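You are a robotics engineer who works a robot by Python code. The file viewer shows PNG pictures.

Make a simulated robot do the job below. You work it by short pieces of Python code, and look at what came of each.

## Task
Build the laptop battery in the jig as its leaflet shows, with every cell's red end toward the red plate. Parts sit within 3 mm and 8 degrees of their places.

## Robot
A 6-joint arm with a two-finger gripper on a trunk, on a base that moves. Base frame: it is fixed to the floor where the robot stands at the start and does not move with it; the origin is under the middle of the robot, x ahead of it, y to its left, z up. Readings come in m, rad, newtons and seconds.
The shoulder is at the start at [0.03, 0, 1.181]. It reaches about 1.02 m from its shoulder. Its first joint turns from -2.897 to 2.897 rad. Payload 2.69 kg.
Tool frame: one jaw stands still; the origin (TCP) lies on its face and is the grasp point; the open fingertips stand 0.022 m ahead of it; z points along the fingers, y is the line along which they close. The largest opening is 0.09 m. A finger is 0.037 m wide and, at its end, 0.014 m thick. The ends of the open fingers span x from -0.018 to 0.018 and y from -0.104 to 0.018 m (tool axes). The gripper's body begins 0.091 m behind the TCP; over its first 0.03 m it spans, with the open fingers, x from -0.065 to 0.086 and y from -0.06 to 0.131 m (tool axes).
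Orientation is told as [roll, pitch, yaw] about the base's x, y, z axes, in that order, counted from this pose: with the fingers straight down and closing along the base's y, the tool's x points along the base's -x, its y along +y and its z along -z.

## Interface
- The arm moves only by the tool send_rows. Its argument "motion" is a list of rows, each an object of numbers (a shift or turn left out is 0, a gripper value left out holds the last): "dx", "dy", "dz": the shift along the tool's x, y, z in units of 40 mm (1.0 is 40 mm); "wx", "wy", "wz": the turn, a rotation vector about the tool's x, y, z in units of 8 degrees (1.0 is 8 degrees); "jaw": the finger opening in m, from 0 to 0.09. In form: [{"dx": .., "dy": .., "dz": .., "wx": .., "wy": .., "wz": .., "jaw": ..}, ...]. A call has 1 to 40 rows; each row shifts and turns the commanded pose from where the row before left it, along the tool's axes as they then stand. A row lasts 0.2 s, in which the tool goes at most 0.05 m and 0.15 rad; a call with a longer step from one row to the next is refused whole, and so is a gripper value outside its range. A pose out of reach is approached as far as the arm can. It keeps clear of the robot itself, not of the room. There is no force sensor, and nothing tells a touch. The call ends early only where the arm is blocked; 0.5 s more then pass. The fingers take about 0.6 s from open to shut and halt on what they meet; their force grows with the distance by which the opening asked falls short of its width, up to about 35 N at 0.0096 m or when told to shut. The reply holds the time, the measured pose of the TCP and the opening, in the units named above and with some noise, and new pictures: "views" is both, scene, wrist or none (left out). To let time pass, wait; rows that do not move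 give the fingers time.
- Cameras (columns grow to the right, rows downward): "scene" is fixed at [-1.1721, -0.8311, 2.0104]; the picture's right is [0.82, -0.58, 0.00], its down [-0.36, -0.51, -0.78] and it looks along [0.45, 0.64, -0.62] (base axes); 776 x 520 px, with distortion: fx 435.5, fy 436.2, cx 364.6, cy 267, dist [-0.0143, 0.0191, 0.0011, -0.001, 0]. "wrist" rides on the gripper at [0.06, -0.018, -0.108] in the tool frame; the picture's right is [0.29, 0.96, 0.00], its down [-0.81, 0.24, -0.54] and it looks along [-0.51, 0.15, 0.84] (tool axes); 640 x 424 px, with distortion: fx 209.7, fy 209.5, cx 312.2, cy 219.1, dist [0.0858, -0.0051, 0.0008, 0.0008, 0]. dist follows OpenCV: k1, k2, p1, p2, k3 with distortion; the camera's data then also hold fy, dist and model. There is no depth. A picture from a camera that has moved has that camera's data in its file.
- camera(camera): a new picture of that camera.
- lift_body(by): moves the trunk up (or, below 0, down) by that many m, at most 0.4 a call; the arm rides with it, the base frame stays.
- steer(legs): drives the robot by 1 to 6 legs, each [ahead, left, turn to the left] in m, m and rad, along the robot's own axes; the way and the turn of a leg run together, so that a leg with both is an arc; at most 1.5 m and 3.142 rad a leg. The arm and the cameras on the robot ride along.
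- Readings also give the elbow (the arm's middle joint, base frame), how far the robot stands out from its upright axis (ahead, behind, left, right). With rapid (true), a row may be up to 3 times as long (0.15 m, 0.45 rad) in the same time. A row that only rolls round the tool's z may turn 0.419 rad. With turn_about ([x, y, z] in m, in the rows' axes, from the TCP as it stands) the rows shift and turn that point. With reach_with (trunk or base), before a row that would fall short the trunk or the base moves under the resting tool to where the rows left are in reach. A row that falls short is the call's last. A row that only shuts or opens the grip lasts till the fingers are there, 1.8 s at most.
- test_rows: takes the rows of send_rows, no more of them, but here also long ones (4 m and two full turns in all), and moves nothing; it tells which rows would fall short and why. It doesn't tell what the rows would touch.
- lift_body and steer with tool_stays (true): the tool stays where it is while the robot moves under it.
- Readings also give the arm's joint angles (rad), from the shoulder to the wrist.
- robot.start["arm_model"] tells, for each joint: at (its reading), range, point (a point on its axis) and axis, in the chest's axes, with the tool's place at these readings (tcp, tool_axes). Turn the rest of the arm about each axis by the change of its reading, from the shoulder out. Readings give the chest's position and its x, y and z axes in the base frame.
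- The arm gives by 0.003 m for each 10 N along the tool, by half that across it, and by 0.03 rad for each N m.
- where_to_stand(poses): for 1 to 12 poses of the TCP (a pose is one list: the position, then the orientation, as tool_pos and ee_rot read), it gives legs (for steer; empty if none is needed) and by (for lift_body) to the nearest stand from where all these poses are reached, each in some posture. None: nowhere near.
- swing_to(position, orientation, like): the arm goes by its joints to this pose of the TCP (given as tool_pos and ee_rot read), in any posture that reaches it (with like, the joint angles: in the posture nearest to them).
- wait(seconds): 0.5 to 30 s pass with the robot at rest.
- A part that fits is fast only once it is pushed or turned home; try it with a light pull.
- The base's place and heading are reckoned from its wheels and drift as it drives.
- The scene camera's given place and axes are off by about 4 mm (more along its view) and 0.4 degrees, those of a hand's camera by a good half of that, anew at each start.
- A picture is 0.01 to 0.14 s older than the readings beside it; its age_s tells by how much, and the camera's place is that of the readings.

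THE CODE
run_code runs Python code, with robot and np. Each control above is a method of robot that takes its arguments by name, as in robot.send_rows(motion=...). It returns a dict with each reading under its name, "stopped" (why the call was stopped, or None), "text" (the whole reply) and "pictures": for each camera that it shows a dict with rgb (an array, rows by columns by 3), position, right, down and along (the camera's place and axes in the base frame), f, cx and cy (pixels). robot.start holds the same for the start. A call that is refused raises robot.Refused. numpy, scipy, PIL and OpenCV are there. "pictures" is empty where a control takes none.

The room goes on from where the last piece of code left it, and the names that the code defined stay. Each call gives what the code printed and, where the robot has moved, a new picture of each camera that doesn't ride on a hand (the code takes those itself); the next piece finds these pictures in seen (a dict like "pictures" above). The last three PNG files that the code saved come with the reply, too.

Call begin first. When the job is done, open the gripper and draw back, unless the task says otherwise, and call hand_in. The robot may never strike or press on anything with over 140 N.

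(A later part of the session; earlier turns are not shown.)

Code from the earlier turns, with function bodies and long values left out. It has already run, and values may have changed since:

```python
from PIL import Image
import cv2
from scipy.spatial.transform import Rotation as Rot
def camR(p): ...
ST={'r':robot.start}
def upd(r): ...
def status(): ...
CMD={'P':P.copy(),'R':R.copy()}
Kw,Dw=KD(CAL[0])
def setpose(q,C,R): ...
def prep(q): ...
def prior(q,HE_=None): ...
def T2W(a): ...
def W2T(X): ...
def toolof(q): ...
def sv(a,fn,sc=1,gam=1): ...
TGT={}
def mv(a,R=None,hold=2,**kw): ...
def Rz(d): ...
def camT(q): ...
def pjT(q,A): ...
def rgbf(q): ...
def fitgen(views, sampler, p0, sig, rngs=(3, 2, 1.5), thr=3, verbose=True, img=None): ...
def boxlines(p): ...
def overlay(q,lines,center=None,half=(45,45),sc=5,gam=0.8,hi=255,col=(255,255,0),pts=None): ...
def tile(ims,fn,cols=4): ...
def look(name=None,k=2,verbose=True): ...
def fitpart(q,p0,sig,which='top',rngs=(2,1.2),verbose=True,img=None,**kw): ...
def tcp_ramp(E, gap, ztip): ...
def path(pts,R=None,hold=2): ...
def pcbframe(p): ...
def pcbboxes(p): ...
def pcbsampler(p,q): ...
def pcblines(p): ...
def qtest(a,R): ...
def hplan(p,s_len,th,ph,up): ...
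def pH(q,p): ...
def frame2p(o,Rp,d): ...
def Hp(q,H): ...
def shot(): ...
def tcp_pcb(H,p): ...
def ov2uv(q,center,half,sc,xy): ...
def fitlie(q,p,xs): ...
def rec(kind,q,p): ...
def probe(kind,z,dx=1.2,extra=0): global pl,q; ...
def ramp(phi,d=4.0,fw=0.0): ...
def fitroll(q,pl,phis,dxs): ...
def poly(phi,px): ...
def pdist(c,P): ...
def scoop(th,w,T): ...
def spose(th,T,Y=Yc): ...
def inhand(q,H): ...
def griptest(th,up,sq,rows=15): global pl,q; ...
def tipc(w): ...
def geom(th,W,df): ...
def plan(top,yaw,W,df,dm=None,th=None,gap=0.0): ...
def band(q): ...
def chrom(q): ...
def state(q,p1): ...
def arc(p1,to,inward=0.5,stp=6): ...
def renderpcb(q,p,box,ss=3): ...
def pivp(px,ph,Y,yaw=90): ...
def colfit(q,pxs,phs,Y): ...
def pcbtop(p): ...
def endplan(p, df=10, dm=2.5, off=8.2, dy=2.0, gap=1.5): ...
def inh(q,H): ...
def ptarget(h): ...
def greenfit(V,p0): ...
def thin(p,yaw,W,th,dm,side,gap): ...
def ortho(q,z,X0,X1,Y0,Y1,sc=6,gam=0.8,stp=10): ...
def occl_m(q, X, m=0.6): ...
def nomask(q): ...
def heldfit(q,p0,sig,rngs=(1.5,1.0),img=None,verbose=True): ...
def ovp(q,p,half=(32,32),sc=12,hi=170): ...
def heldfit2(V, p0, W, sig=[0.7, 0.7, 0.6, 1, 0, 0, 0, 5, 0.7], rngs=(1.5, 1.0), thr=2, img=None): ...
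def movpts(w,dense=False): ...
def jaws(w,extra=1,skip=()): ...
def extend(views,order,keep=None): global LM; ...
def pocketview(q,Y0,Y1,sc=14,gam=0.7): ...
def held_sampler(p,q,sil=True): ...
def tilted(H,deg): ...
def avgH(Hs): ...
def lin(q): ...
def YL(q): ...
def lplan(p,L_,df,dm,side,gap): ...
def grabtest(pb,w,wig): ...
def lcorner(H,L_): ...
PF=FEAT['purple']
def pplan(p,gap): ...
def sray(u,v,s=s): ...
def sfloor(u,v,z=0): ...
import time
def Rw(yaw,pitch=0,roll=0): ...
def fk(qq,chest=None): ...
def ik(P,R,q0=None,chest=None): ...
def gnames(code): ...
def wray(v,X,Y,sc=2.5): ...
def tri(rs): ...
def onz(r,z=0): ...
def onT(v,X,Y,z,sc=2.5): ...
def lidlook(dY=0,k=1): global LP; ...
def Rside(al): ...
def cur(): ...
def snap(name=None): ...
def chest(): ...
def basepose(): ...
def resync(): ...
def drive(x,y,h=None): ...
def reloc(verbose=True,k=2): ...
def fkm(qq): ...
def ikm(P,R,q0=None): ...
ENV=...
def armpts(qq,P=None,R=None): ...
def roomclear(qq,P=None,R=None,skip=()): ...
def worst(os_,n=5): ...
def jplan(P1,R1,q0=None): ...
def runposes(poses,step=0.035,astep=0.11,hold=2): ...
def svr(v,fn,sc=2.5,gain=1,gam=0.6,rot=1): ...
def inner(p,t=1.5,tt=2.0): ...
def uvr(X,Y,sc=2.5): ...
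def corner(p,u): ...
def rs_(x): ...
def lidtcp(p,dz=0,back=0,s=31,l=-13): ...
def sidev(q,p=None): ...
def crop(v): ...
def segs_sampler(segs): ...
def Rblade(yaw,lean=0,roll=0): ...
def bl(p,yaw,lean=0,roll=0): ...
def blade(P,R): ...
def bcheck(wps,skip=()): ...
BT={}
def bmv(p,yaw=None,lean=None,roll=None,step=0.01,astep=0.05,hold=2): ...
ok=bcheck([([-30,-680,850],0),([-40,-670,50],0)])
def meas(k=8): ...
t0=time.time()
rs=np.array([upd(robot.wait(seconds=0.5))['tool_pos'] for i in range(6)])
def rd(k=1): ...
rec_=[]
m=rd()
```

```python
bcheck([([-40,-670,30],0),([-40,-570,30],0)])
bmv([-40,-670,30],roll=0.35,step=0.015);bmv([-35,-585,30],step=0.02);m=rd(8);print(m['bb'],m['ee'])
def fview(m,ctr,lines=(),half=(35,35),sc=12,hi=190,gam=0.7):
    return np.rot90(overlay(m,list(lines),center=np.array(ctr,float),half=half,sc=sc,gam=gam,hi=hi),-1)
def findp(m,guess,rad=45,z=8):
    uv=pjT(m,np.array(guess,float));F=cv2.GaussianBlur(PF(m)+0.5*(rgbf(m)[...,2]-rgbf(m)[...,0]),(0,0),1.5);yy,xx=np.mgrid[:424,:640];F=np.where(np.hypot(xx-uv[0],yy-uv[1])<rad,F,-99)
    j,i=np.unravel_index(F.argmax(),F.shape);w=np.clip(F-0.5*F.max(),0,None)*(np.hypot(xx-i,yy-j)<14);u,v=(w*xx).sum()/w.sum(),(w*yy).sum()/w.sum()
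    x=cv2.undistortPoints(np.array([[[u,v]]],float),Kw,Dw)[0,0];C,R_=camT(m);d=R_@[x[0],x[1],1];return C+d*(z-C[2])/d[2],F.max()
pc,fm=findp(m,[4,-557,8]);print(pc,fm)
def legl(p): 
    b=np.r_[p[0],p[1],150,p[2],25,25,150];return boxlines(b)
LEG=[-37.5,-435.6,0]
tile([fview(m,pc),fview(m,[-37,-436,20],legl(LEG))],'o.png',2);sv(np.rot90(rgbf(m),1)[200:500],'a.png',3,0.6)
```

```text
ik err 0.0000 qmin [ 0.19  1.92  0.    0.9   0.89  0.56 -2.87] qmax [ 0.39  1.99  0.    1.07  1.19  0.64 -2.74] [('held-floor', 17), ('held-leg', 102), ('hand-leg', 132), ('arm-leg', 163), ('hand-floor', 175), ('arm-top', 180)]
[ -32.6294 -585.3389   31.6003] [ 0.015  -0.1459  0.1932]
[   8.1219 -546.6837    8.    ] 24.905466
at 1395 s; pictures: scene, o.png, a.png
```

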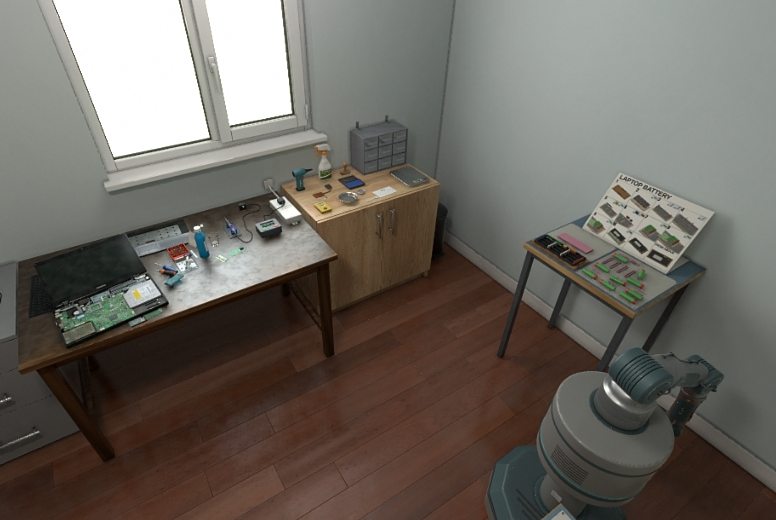

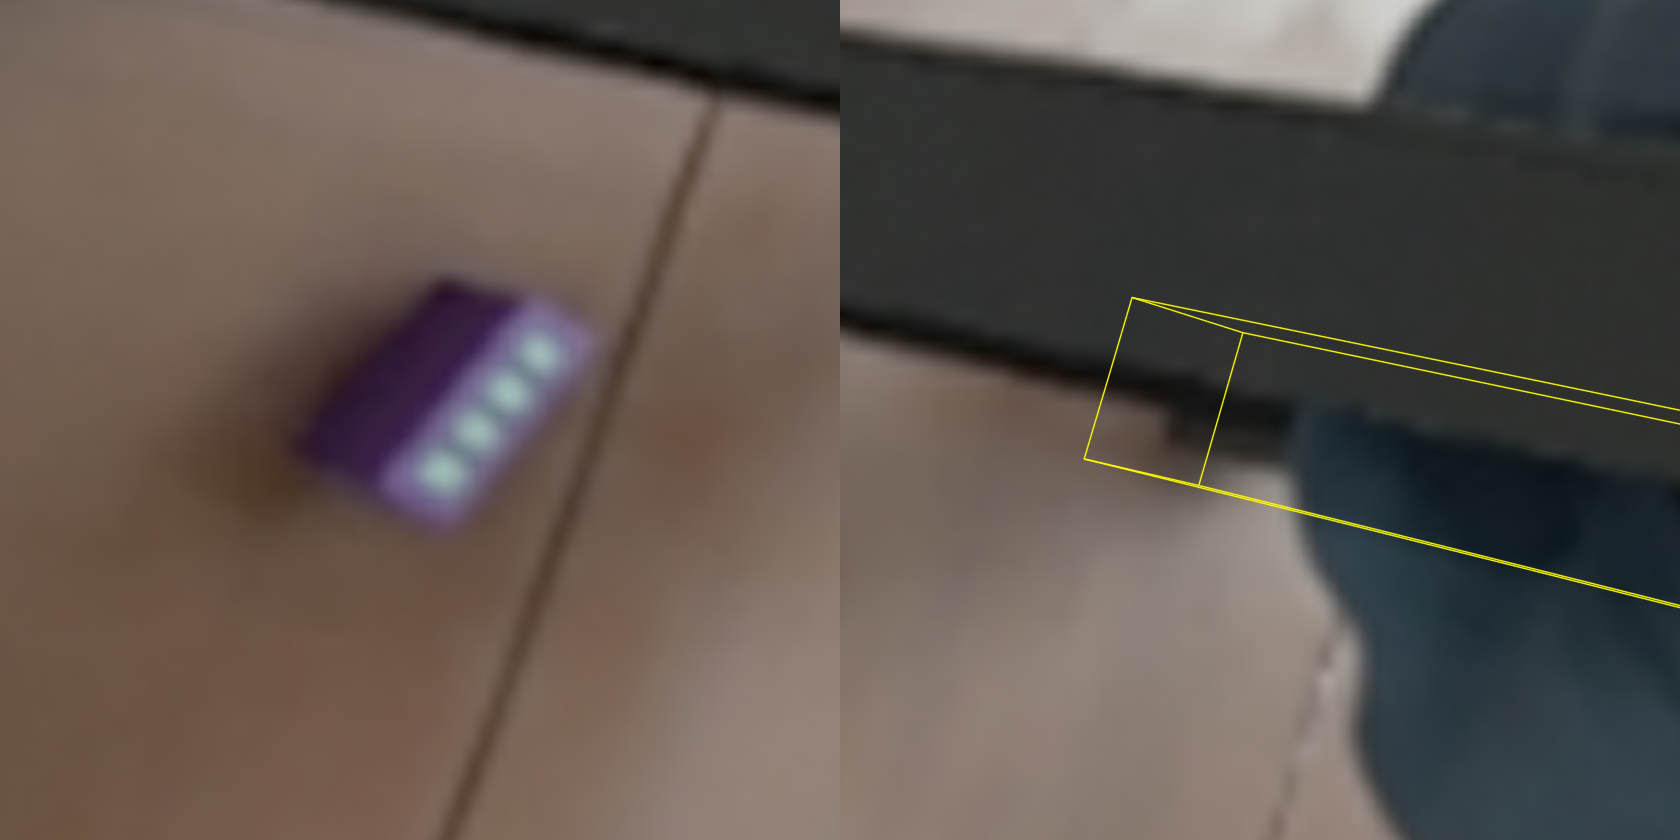

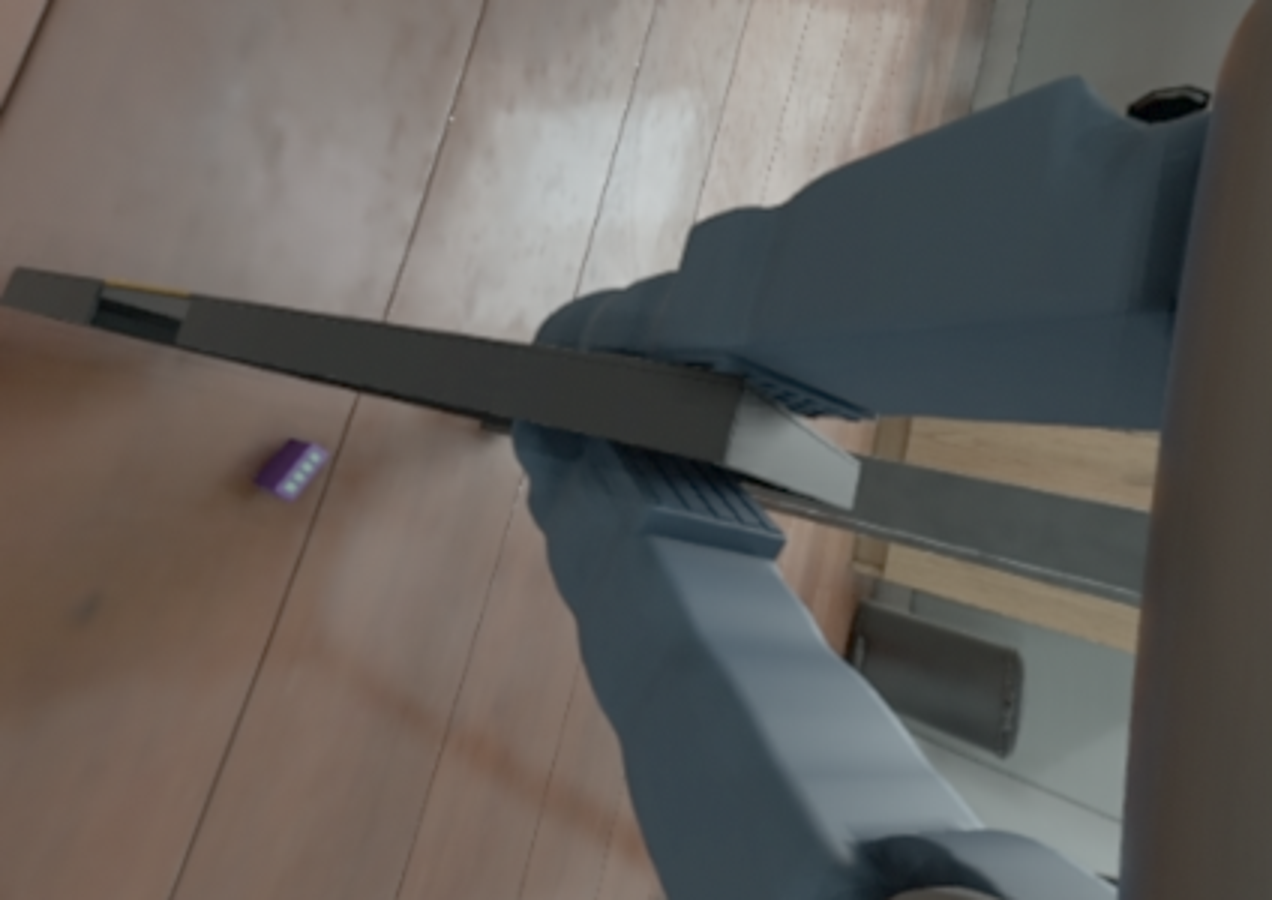

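```python
def fitp(m,p0,sig=(3,3,0,10,0,0,0,0,0),rngs=(2.5,1.5,1.0),verbose=True):
    return fitpart(m,p0,list(sig),which='all',rngs=rngs,verbose=verbose)
pP=fitp(m,np.r_[pc[:2],16,155,24,10,16,0,0]);m1=m
bmv([-95,-500,30],step=0.02);m=rd(8);print(m['bb'],m['ee']);m2=m
tile([fview(m1,pc,boxlines(pP)),fview(m,[-37,-430,15],legl(LEG))],'o.png',2)
```

```text
fit [   6.08 -545.78   16.    157.08   24.     10.     16.      0.      0.  ] sd [0.09 0.1  0.   0.69 0.   0.   0.   0.   0.  ] n 85 med 0.48
would fall short: row 4, 5 (row 4: joint 6 at its end (1 is at the shoulder); short by 0.01 m and 0.0 rad; another posture of the arm reaches the last pose; with reach_with the robot looks for a place from which the rows are in reach)
Traceback (most recent call last):
  File "code218", line 4, in <module>
    bmv([-95,-500,30],step=0.02);m=rd(8);print(m['bb'],m['ee']);m2=m
    ~~~^^^^^^^^^^^^^^^^^^^^^^^^^
  File "code214", line 13, in bmv
    BT['p']=np.array(p,float);a_,R_=bl(p,BT['yaw'],BT['lean'],BT['roll']);return mv(a_,R_,step=step,astep=astep,hold=hold)
                                                                                 ~~^^^^^^^^^^^^^^^^^^^^^^^^^^^^^^^^^^^^^^^
  File "code37", line 6, in mv
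    r=go(T2W(a)+OFF['p'],OFF['R']@R,hold=hold,**kw);TGT['a'],TGT['R']=a,R;return r
  File "code37", line 26, in go
    if 'every row is in reach' not in t: print(t);raise Short()
                                                  ^^^^^^^^^^^^^
Short
at 1395 s; pictures: scene
```

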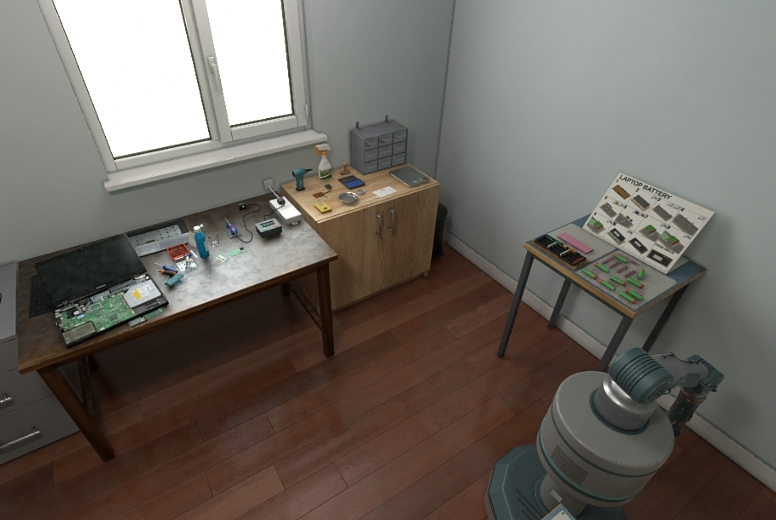

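```python
bmv([-45,-690,200],step=0.03);status()
def swing(like):
    r=ST['r'];r2=upd(robot.swing_to(position=list(r['tool_pos']),orientation=list(r['ee_rot']),like=[float(x) for x in like]));resync();status();return r2
qq=np.array(ST['r']['joint angles'],float);qf=qq.copy();qf[4]-=np.pi;qf[5]*=-1;qf[6]+=np.pi;print(qf.round(2))
print(worst([roomclear(x) for x in np.linspace(qq,qf,20)]))
B_=np.array([blade(fkm(x)[0][-1],fkm(x)[1])[0] for x in np.linspace(qq,qf,20)]);print(B_[::3].round(0),np.hypot(*(T2W(B_)[:,:2]-basepose()[:2]).T).min())
```

```text
t 1396.8 pos [ 0.3913 -0.7367  0.3862] rpy [ -0.11 -29.62  85.2 ] w 0.0021 q [ 0.42  1.48  0.    1.54  1.01  0.57 -2.94]
[ 0.42  1.48  0.    1.54 -2.13 -0.57  0.2 ]
[('held-floor', 165), ('held-leg', 219), ('hand-leg', 248), ('arm-leg', 279), ('arm-top', 282)]
[[ -43. -687.  200.]
 [-103. -792.  177.]
 [ -83. -886.  174.]
 [ -15. -923.  181.]
 [  50. -888.  187.]
 [  63. -800.  191.]
 [  -4. -709.  196.]] 0.4596482877702611
at 1397 s; pictures: scene
```

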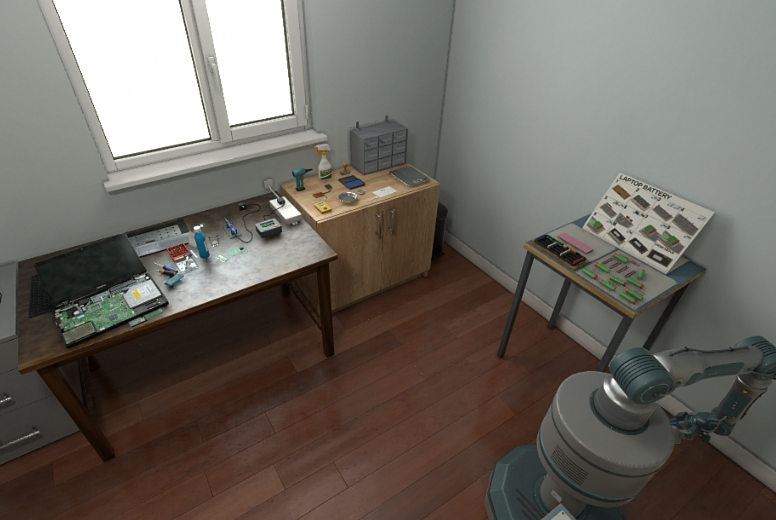

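```python
swing(qf);print(blade(*cur()))
if bcheck([([-60,-640,60],0),([-95,-500,30],0)]):
    bmv([-60,-640,60],0,0,0.35,step=0.025);bmv([-95,-500,30],step=0.02);m=rd(8);print(m['bb'],m['ee']);m2=m;status()
    tile([fview(m1,pc,boxlines(pP)),fview(m,[-37,-430,15],legl(LEG))],'o.png',2)
```

```text
Traceback (most recent call last):
  File "code220", line 1, in <module>
    swing(qf);print(blade(*cur()))
    ~~~~~^^^^
  File "code219", line 3, in swing
    r=ST['r'];r2=upd(robot.swing_to(position=list(r['tool_pos']),orientation=list(r['ee_rot']),like=[float(x) for x in like]));resync();status();return r2
                     ~~~~~~~~~~~~~~^^^^^^^^^^^^^^^^^^^^^^^^^^^^^^^^^^^^^^^^^^^^^^^^^^^^^^^^^^^^^^^^^^^^^^^^^^^^^^^^^^^^^^^^^^
Refused: it found no way there; nothing moved
at 1397 s; pictures: scene
```

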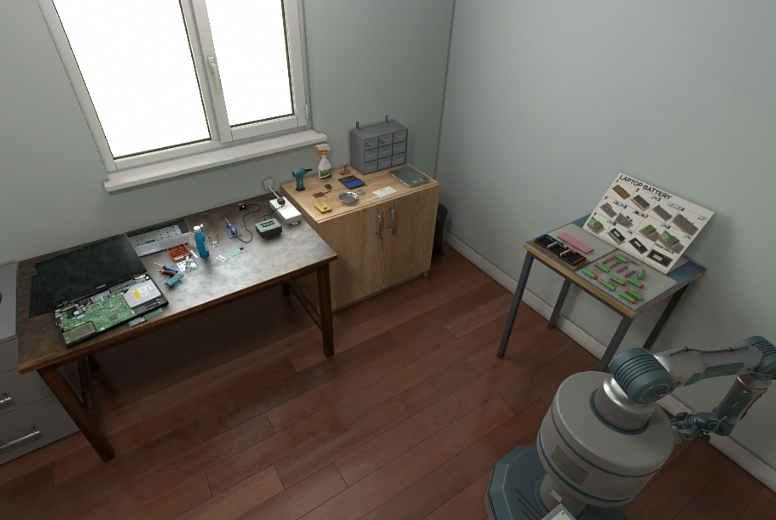

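```python
q1=qq.copy();q1[5]=0.16;p_,R_=fkm(q1);ps=jplan(p_[-1],R_,q1);runposes(ps,step=0.02,astep=0.06);status()
qq=np.array(ST['r']['joint angles'],float);qf=qq.copy();qf[4]-=np.pi;qf[5]*=-1;qf[6]+=np.pi;print(qf.round(2))
try: swing(qf)
except Exception as e: print('refused',e)
```

```text
q [ 0.42  1.48  0.    1.54  1.01  0.16 -2.94] [('held-floor', 165), ('held-leg', 219), ('hand-leg', 248), ('arm-leg', 279), ('arm-top', 282)]
t 1399.4 pos [ 0.4015 -0.8252  0.3584] rpy [-4.58 -6.59 84.63] w 0.0021 q [ 0.42  1.48  0.    1.54  1.    0.16 -2.93]
[ 0.42  1.48  0.    1.54 -2.14 -0.16  0.21]
refused it found no way there; nothing moved
at 1399 s; pictures: scene
```

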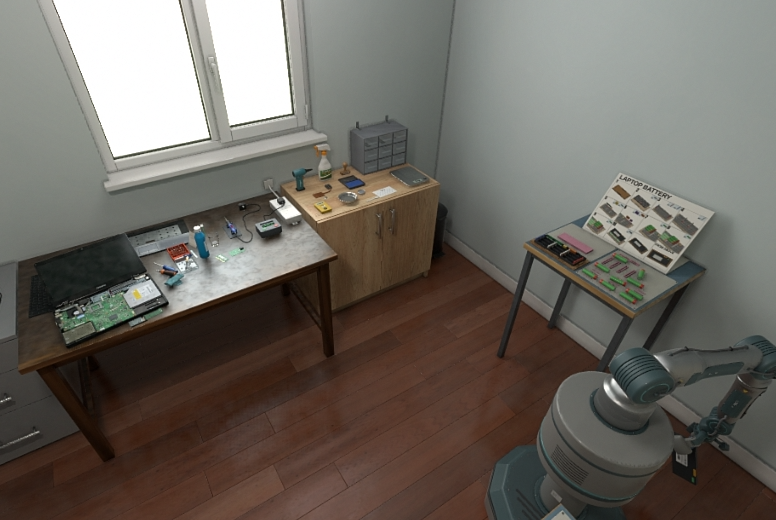

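```python
def jrun(qb,step=0.02,astep=0.06,dq=0.06,run=True):
    qa=np.array(ST['r']['joint angles'],float);n=int(np.ceil(np.abs(qb-qa).max()/dq))+1;Q=np.linspace(qa,qb,n+1);F=[fkm(x) for x in Q]
    dP=CMD['P']-F[0][0][-1];dR=CMD['R']@F[0][1].T;w=worst([roomclear(x) for x in Q]);print(w);assert w[0][1]>40
    if run: runposes([(f[0][-1]+dP,dR@f[1]) for f in F[1:]],step,astep);status()
q1=qq.copy();q1[4]=0.0;q1[6]=-1.93;q1[5]=0.25;jrun(q1)
q1=np.array(ST['r']['joint angles'],float);q1[5]=-0.35;jrun(q1,0.03,0.12,0.11)
```

```text
[('held-floor', 165), ('arm-top', 281), ('held-leg', 299), ('arm-leg', 308), ('arm-cells', 310)]
t 1404.1 pos [ 0.3518 -0.8372  0.3573] rpy [ 6.82 -2.69 83.48] w 0.0021 q [ 0.42  1.48  0.    1.55  0.01  0.24 -1.93]
[('held-floor', 166), ('arm-top', 282), ('hand-wall', 297), ('arm-leg', 309), ('held-wall', 310)]
t 1406.1 pos [ 0.4744 -0.9002  0.3813] rpy [-25.1    9.17  81.59] w 0.0021 q [ 0.42  1.48  0.    1.54  0.01 -0.35 -1.94]
at 1406 s; pictures: scene
```

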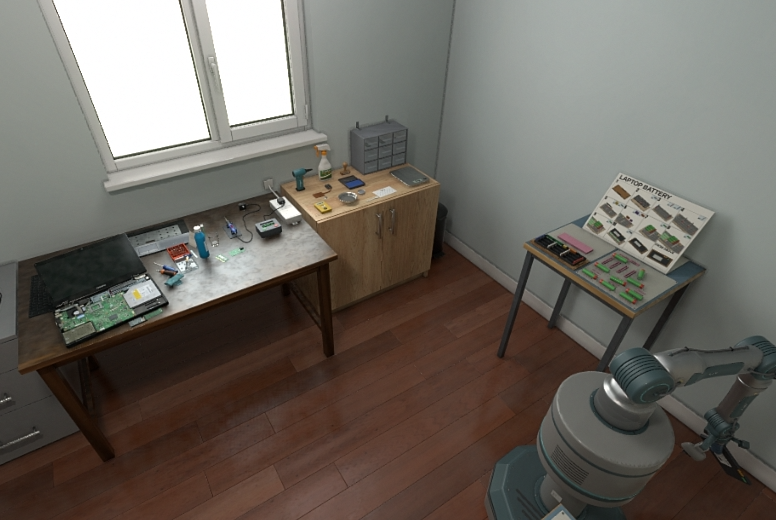

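```python
a_,R_=bl([-50,-680,180],0,0,0.35);ps=jplan(T2W(a_),R_,[0.42,1.5,0,1.5,-2.1,-0.57,0.2]);runposes(ps,0.025,0.07);status()
if bcheck([([-60,-640,60],0),([-95,-500,30],0)]):
    bmv([-60,-640,60],0,0,0.35,step=0.025);bmv([-95,-500,30],step=0.02);m=rd(8);print(m['bb'],m['ee']);m2=m;status()
    tile([fview(m1,pc,boxlines(pP)),fview(m,[-37,-430,15],legl(LEG))],'o.png',2)
```

```text
q [ 0.41  1.53  0.    1.52 -2.08 -0.55  0.15] [('held-floor', 179), ('held-leg', 211), ('hand-leg', 241), ('arm-leg', 271), ('arm-top', 275)]
t 1412.9 pos [ 0.3845 -0.7243  0.3654] rpy [ -0.4  -29.74  85.66] w 0.0021 q [ 0.41  1.52  0.    1.52 -2.08 -0.56  0.15]
ik err 0.0000 qmin [ 0.04  1.67  0.    1.21 -2.03 -0.56 -0.07] qmax [ 0.38  1.89  0.    1.38 -1.51 -0.52  0.17] [('held-floor', 29), ('held-leg', 55), ('hand-leg', 66), ('arm-leg', 103), ('arm-top', 125), ('arm-cells', 158)]
[ -95.2303 -502.1514   30.3812] [0.2173 0.0404 0.1497]
t 1416.8 pos [ 0.3507 -0.5443  0.2168] rpy [ -0.4  -29.62  85.54] w 0.0021 q [ 0.04  1.89  0.    1.29 -1.5  -0.52 -0.08]
at 1417 s; pictures: scene, o.png
```

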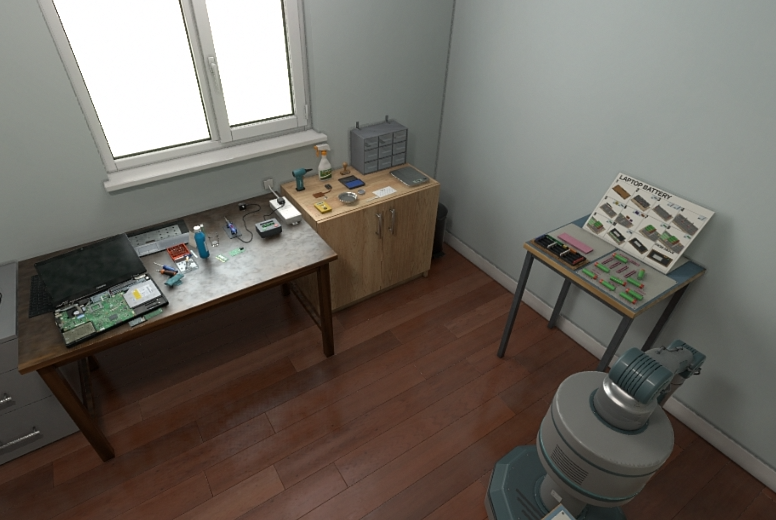

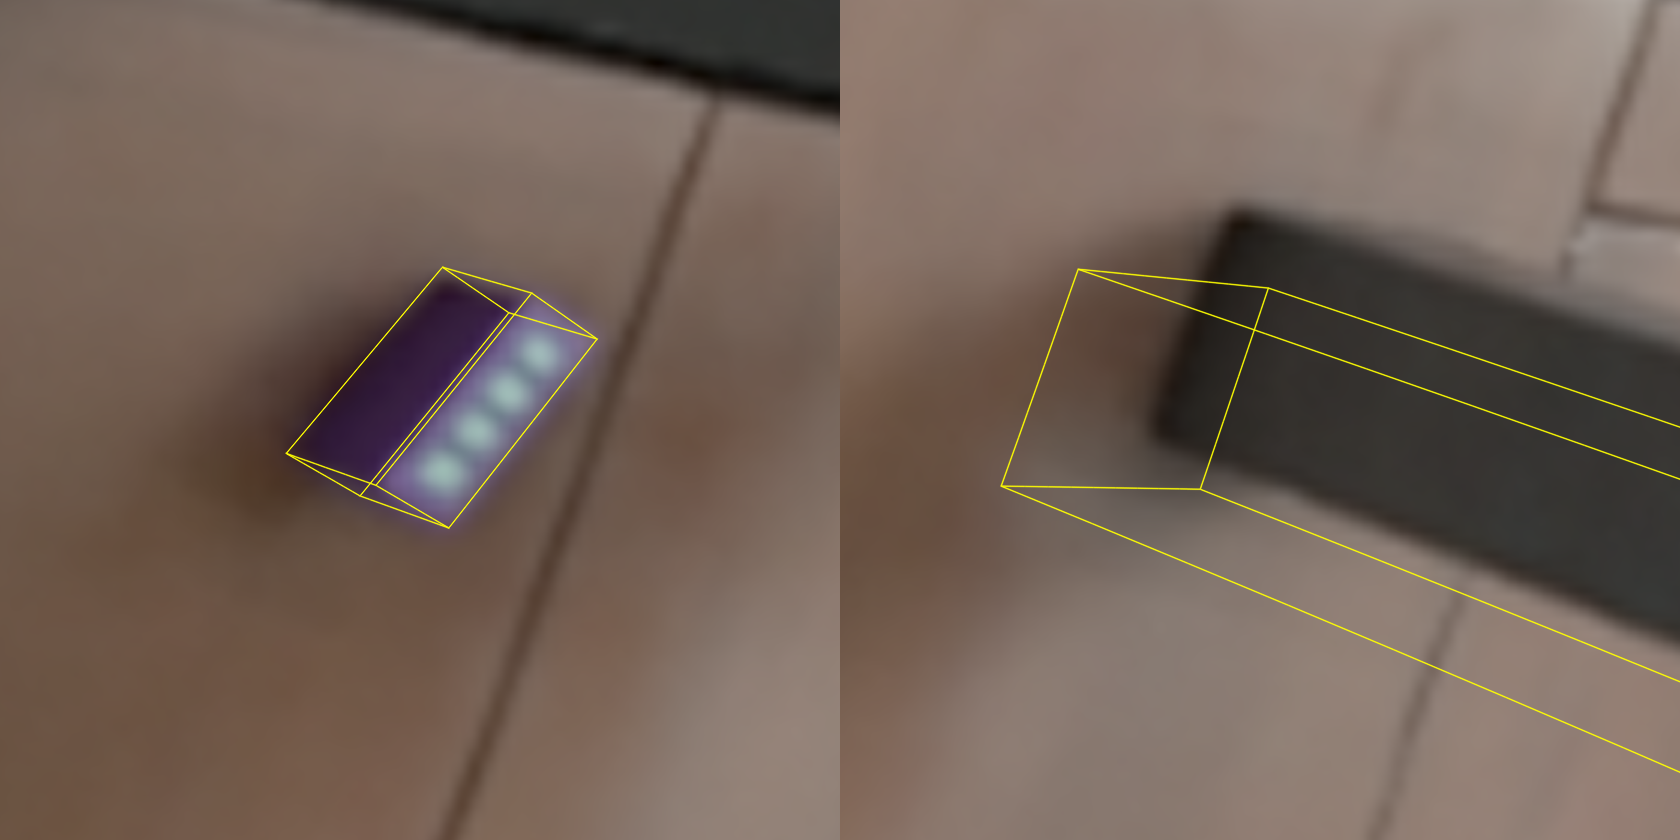

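```python
def fv2uv(m,ctr,X,Y,half=(35,35),sc=12):
    uv0=pjT(m,np.array(ctr,float));u0=int(round(uv0[0]))-half[0];v0=int(round(uv0[1]))-half[1]
    return np.array([u0+2*half[0]-0.5-(Y+0.5)/sc,v0-0.5+(X+0.5)/sc])
def uv2T(m,uv,z=0):
    x=cv2.undistortPoints(np.array([[uv]],float),Kw,Dw)[0,0];C,R_=camT(m);d=R_@[x[0],x[1],1];return C+d*(z-C[2])/d[2]
c1_=uv2T(m,fv2uv(m,[-37,-430,15],1228-840,207));c2_=uv2T(m,fv2uv(m,[-37,-430,15],1150-840,437));print(c1_,c2_)
# leg as a box 120 tall standing on the floor
legseg=[((-0.8,-1,-1),(0.8,-1,-1),12),((-1,-1,-0.9),(-1,-1,0.0),16),((1,-1,-0.9),(1,-1,0.0),16),((-1,1,-0.9),(-1,1,0.0),16),((-1,-0.8,-1),(-1,0.8,-1),8)]
w_=np.linalg.norm(c2_-c1_)
pLeg=np.r_[(c1_[:2]+c2_[:2])/2+[0,w_/2],120,0,w_,w_,120,0,0]
pLeg=fitgen([m],segs_sampler(legseg[:4]),pLeg,[2,2,0,1.5,2,2,0,0,0],rngs=(2.5,1.5,1.0),thr=2)
Image.fromarray(fview(m,corner(pLeg,(0,0,-0.6)),boxlines(pLeg),half=(40,60),sc=12,hi=130)).save('o.png')
```

```text
[ -59.177  -432.0961    0.    ] [ -31.0485 -431.9972    0.    ]
fit [ -45.26 -418.65  120.     -0.79   29.06   28.61  120.      0.      0.  ] sd [0.13 0.84 0.   0.5  0.17 1.67 0.   0.   0.  ] n 64 med 0.19
at 1417 s; pictures: o.png
```

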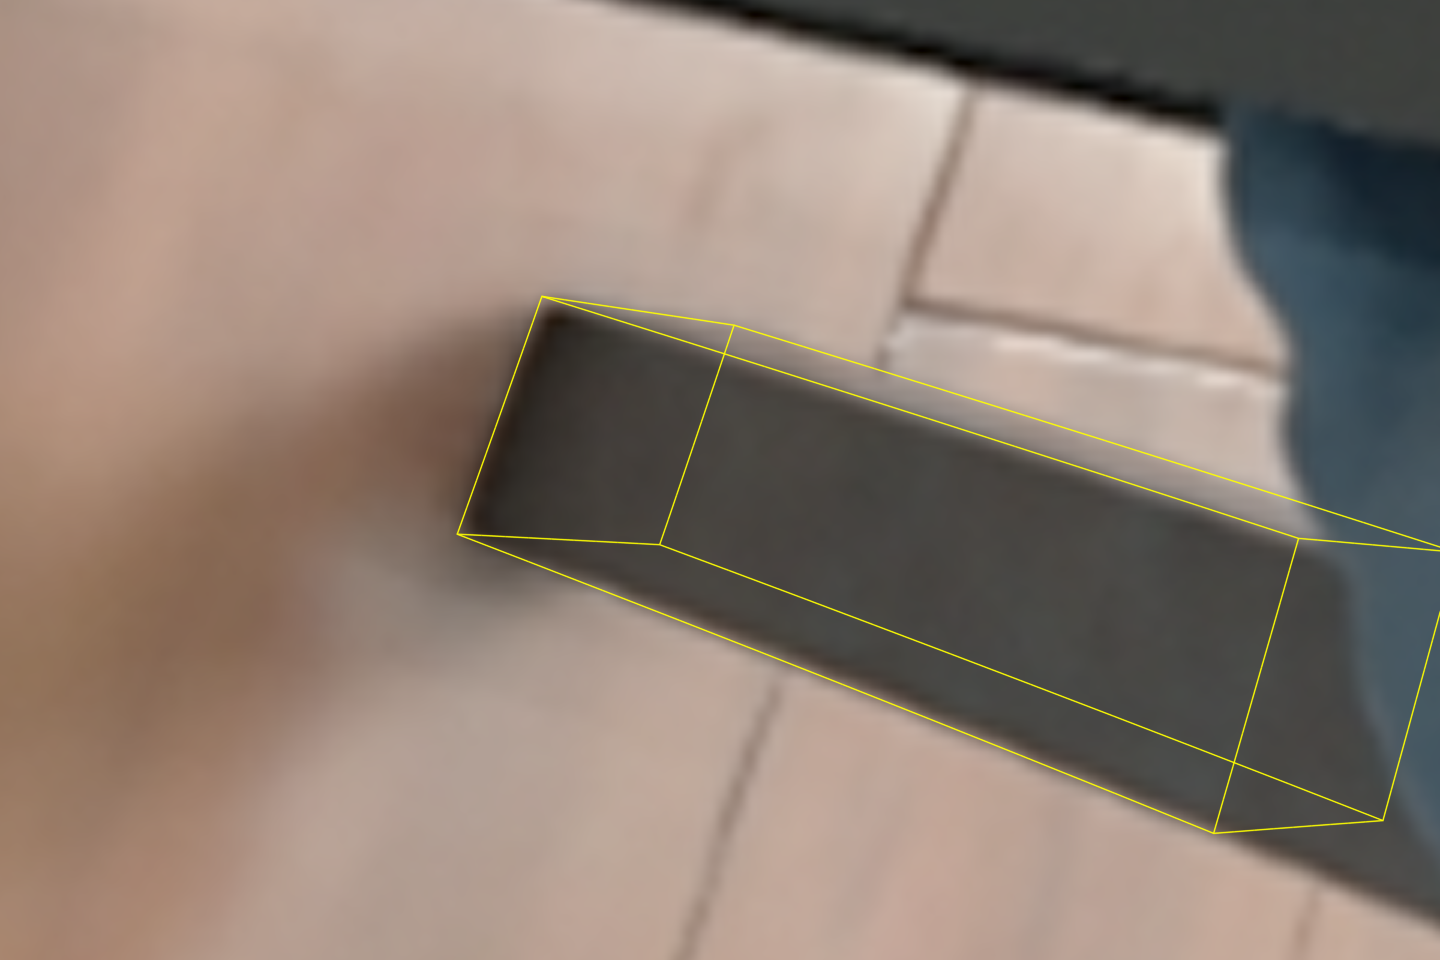

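```python
ENV['leg']=np.array([pLeg[0],pLeg[1],770,0,29.5,29.5,770.]);ENV['top']=np.array([174,-172,822,0,505,566,75.])
def nv(y): return np.array([np.cos(np.radians(y)),np.sin(np.radians(y)),0])
def lv_(y): return nv(y+90)
pc0=np.r_[pP[:2],0]
s0=pc0+32*nv(-35)+4*lv_(-35)
ok=bcheck([([-60,-600,35],-20),(s0+[0,0,35],-35),(s0+[0,0,3],-35),(s0+70*nv(142)+[0,0,3],-35),(s0+110*nv(142)+[0,0,3],-35),(s0+110*nv(142)+70*nv(128)+[0,0,3],-35)])
bmv([-60,-600,35],-20,step=0.02);bmv(s0+[0,0,35],-35,step=0.02);m=rd(4);print(m['bb'],m['ee'])
pc,fm=findp(m,pc0+[0,0,8]);print(pc,fm)
bmv(s0+[0,0,8],step=0.01);m=rd(4);print(m['bb'],m['ee'])
tile([fview(m,pc0+[0,0,8],boxlines(pP),half=(45,45),sc=10)],'o.png',1)
```

```text
ik err 0.0000 qmin [-0.27  1.88  0.    1.01 -1.41 -0.68 -0.19] qmax [ 0.25  1.99  0.    1.36 -0.5  -0.46  0.25] [('held-floor', 2), ('held-leg', 15), ('hand-leg', 39), ('arm-top', 56), ('arm-leg', 71), ('arm-cells', 85)]
[  35.9993 -560.4073   34.3916] [-34.9061   0.1188   0.1861]
[   1.6252 -545.1725    8.    ] 28.006855
[  37.5152 -561.5545    8.5563] [-34.8188   0.0912   0.1567]
at 1422 s; pictures: scene, o.png
```

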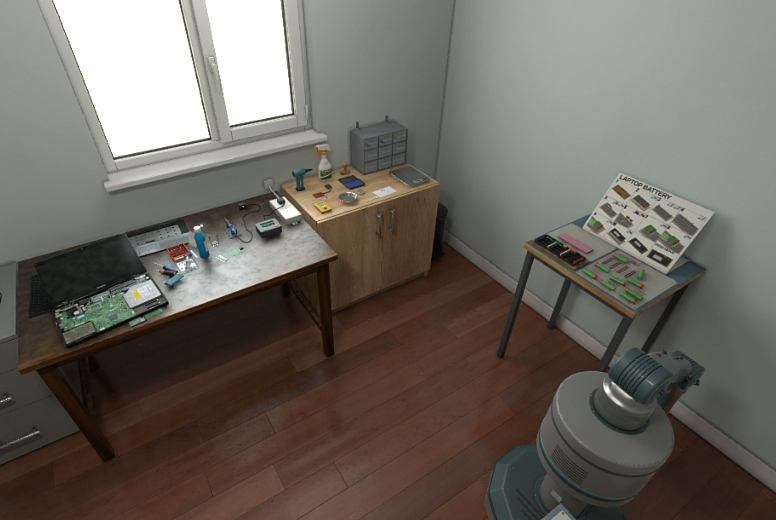

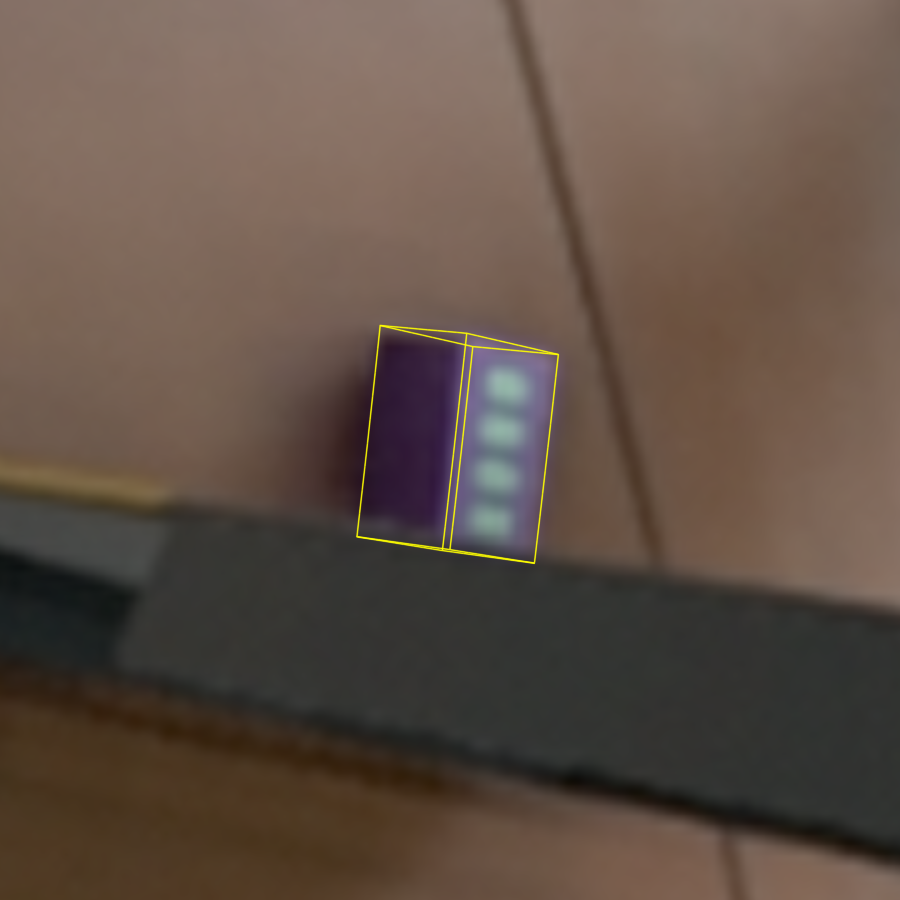

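```python
bmv(s0+[0,0,2.5],step=0.004);ims=[]
for d_ in (25,55):
    bmv(s0+d_*nv(146)+[0,0,2.5],step=0.004);m=rd(4);g_=m['bb']-24*nv(-35)-4*lv_(-35);g_[2]=8;pc,fm=findp(m,g_);print(m['bb'].round(1),pc.round(1),fm)
    ims.append(fview(m,g_,half=(40,40),sc=10))
tile(ims,'o.png',2)
```

```text
[  16.3 -546.3    2.7] [ -11.8 -530.6    8. ] 25.718142
[  -7.5 -530.6    2.6] [ -34.5 -515.3    8. ] 29.129131
at 1427 s; pictures: scene, o.png
```

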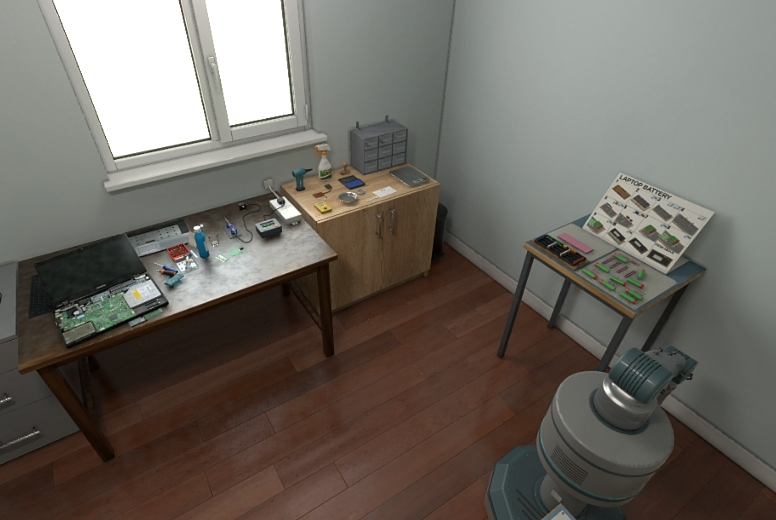

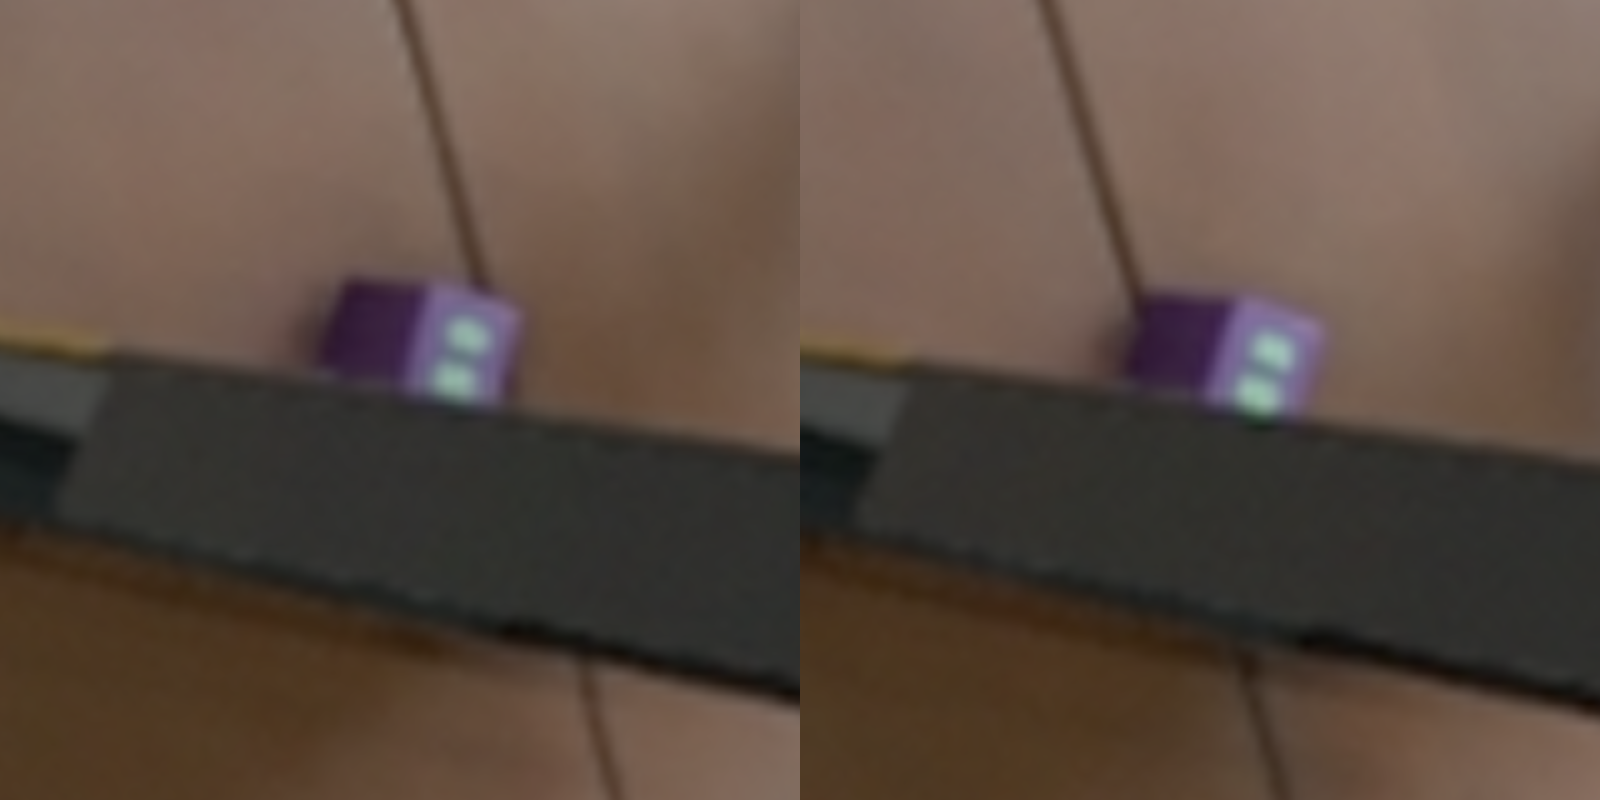

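```python
s1=s0+55*nv(146)+70*nv(140);s2=s1+72*nv(132);print(s1,s2)
ok=bcheck([(s1+[0,0,2.5],-35),(s2+[0,0,2.5],-35),(s2+[10,-7,35],-35),([-165,-424,35],0),([-165,-424,3],0),([-62,-424,0],0)]);ims=[]
for s_ in (s0+55*nv(146)+35*nv(140),s1,(s1+s2)/2,s2):
    bmv(s_+[0,0,2.5],step=0.004);m=rd(3);g_=m['bb']-24*nv(-35)-4*lv_(-35);g_[2]=8;pc,fm=findp(m,g_);print(m['bb'].round(1),m['ee'].round(1),pc.round(1),fm)
    ims.append(fview(m,g_,half=(40,40),sc=6))
    if np.linalg.norm(pc-g_)>14: break
tile(ims,'o.png',4);status()
```

```text
[ -64.6284 -485.1098    0.    ] [-112.8059 -431.6033    0.    ]
ik err 0.0000 qmin [-0.3   1.88  0.    1.01 -1.61 -0.73 -0.36] qmax [-0.04  2.    0.    1.5  -0.45 -0.51  0.25] [('held-floor', 0), ('held-leg', 1), ('hand-leg', 8), ('arm-leg', 33), ('arm-top', 43), ('arm-cells', 65)]
[ -34.3 -508.5    2.6] [-34.8  -0.1   0.2] [ -64.  -496.1    8. ] 30.607443
[ -62.1 -485.3    3.3] [-34.9   0.    0.2] [ -91.2 -473.9    8. ] 31.3892
[ -87.3 -458.5    1.8] [-34.9  -0.    0.2] [-119.3 -450.5    8. ] 31.992054
[-109.7 -431.8    2.5] [-34.9   0.    0.4] [-145.1 -428.6    8. ] 32.68097
t 1435.9 pos [ 0.3238 -0.4583  0.1892] rpy [ -0.34 -29.45  50.42] w 0.0021 q [-0.3   1.97  0.    1.39 -0.45 -0.7  -0.2 ]
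at 1436 s; pictures: scene, o.png
```

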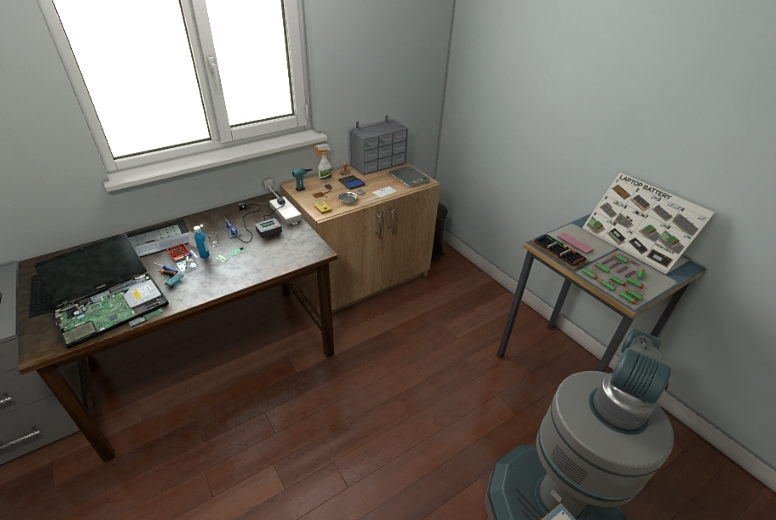

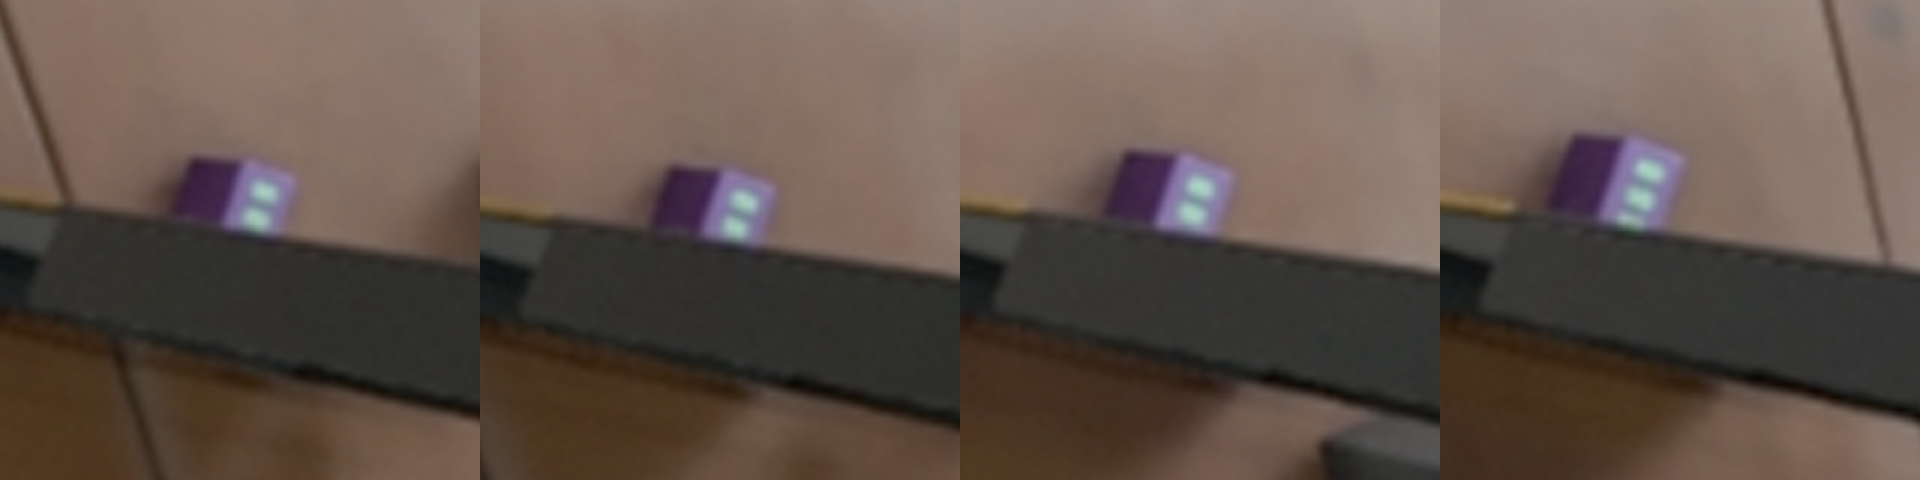

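```python
bmv(s2+[6,-4,2.5],step=0.004);bmv(s2+[6,-4,35],step=0.01);bmv([-172,-424,35],0,step=0.015);bmv([-172,-424,12],step=0.01);m=rd(8);status();print(m['bb'],m['ee'])
pc,fm=findp(m,[-139,-432,8]);print(pc,fm)
pP=fitp(m,np.r_[pc[:2],16,145,24,10,16,0,0])
def fitleg(m,p0,verbose=True): return fitgen([m],segs_sampler(legseg[:3]),p0,[2,2,0,0,0,0,0,0,0],rngs=(2.5,1.5,1.0),thr=2,verbose=verbose)
tile([fview(m,pc,boxlines(pP)),fview(m,corner(pLeg,(0,0,-0.7)),boxlines(pLeg))],'o.png',2);sv(np.rot90(rgbf(m),1)[200:500],'a.png',3,0.6)
```

```text
t 1442.4 pos [ 0.2821 -0.4605  0.1989] rpy [ -0.11 -29.16  85.03] w 0.0021 q [-0.2   1.93  0.    1.4  -1.03 -0.58 -0.34]
[-170.1611 -424.8297   12.2239] [-0.2443 -0.2451  0.6216]
[-134.7837 -434.636     8.    ] 35.396748
fit [-135.12 -435.67   16.    144.87   24.     10.     16.      0.      0.  ] sd [0.11 0.11 0.   0.66 0.   0.   0.   0.   0.  ] n 56 med 0.37
at 1442 s; pictures: scene, o.png, a.png
```

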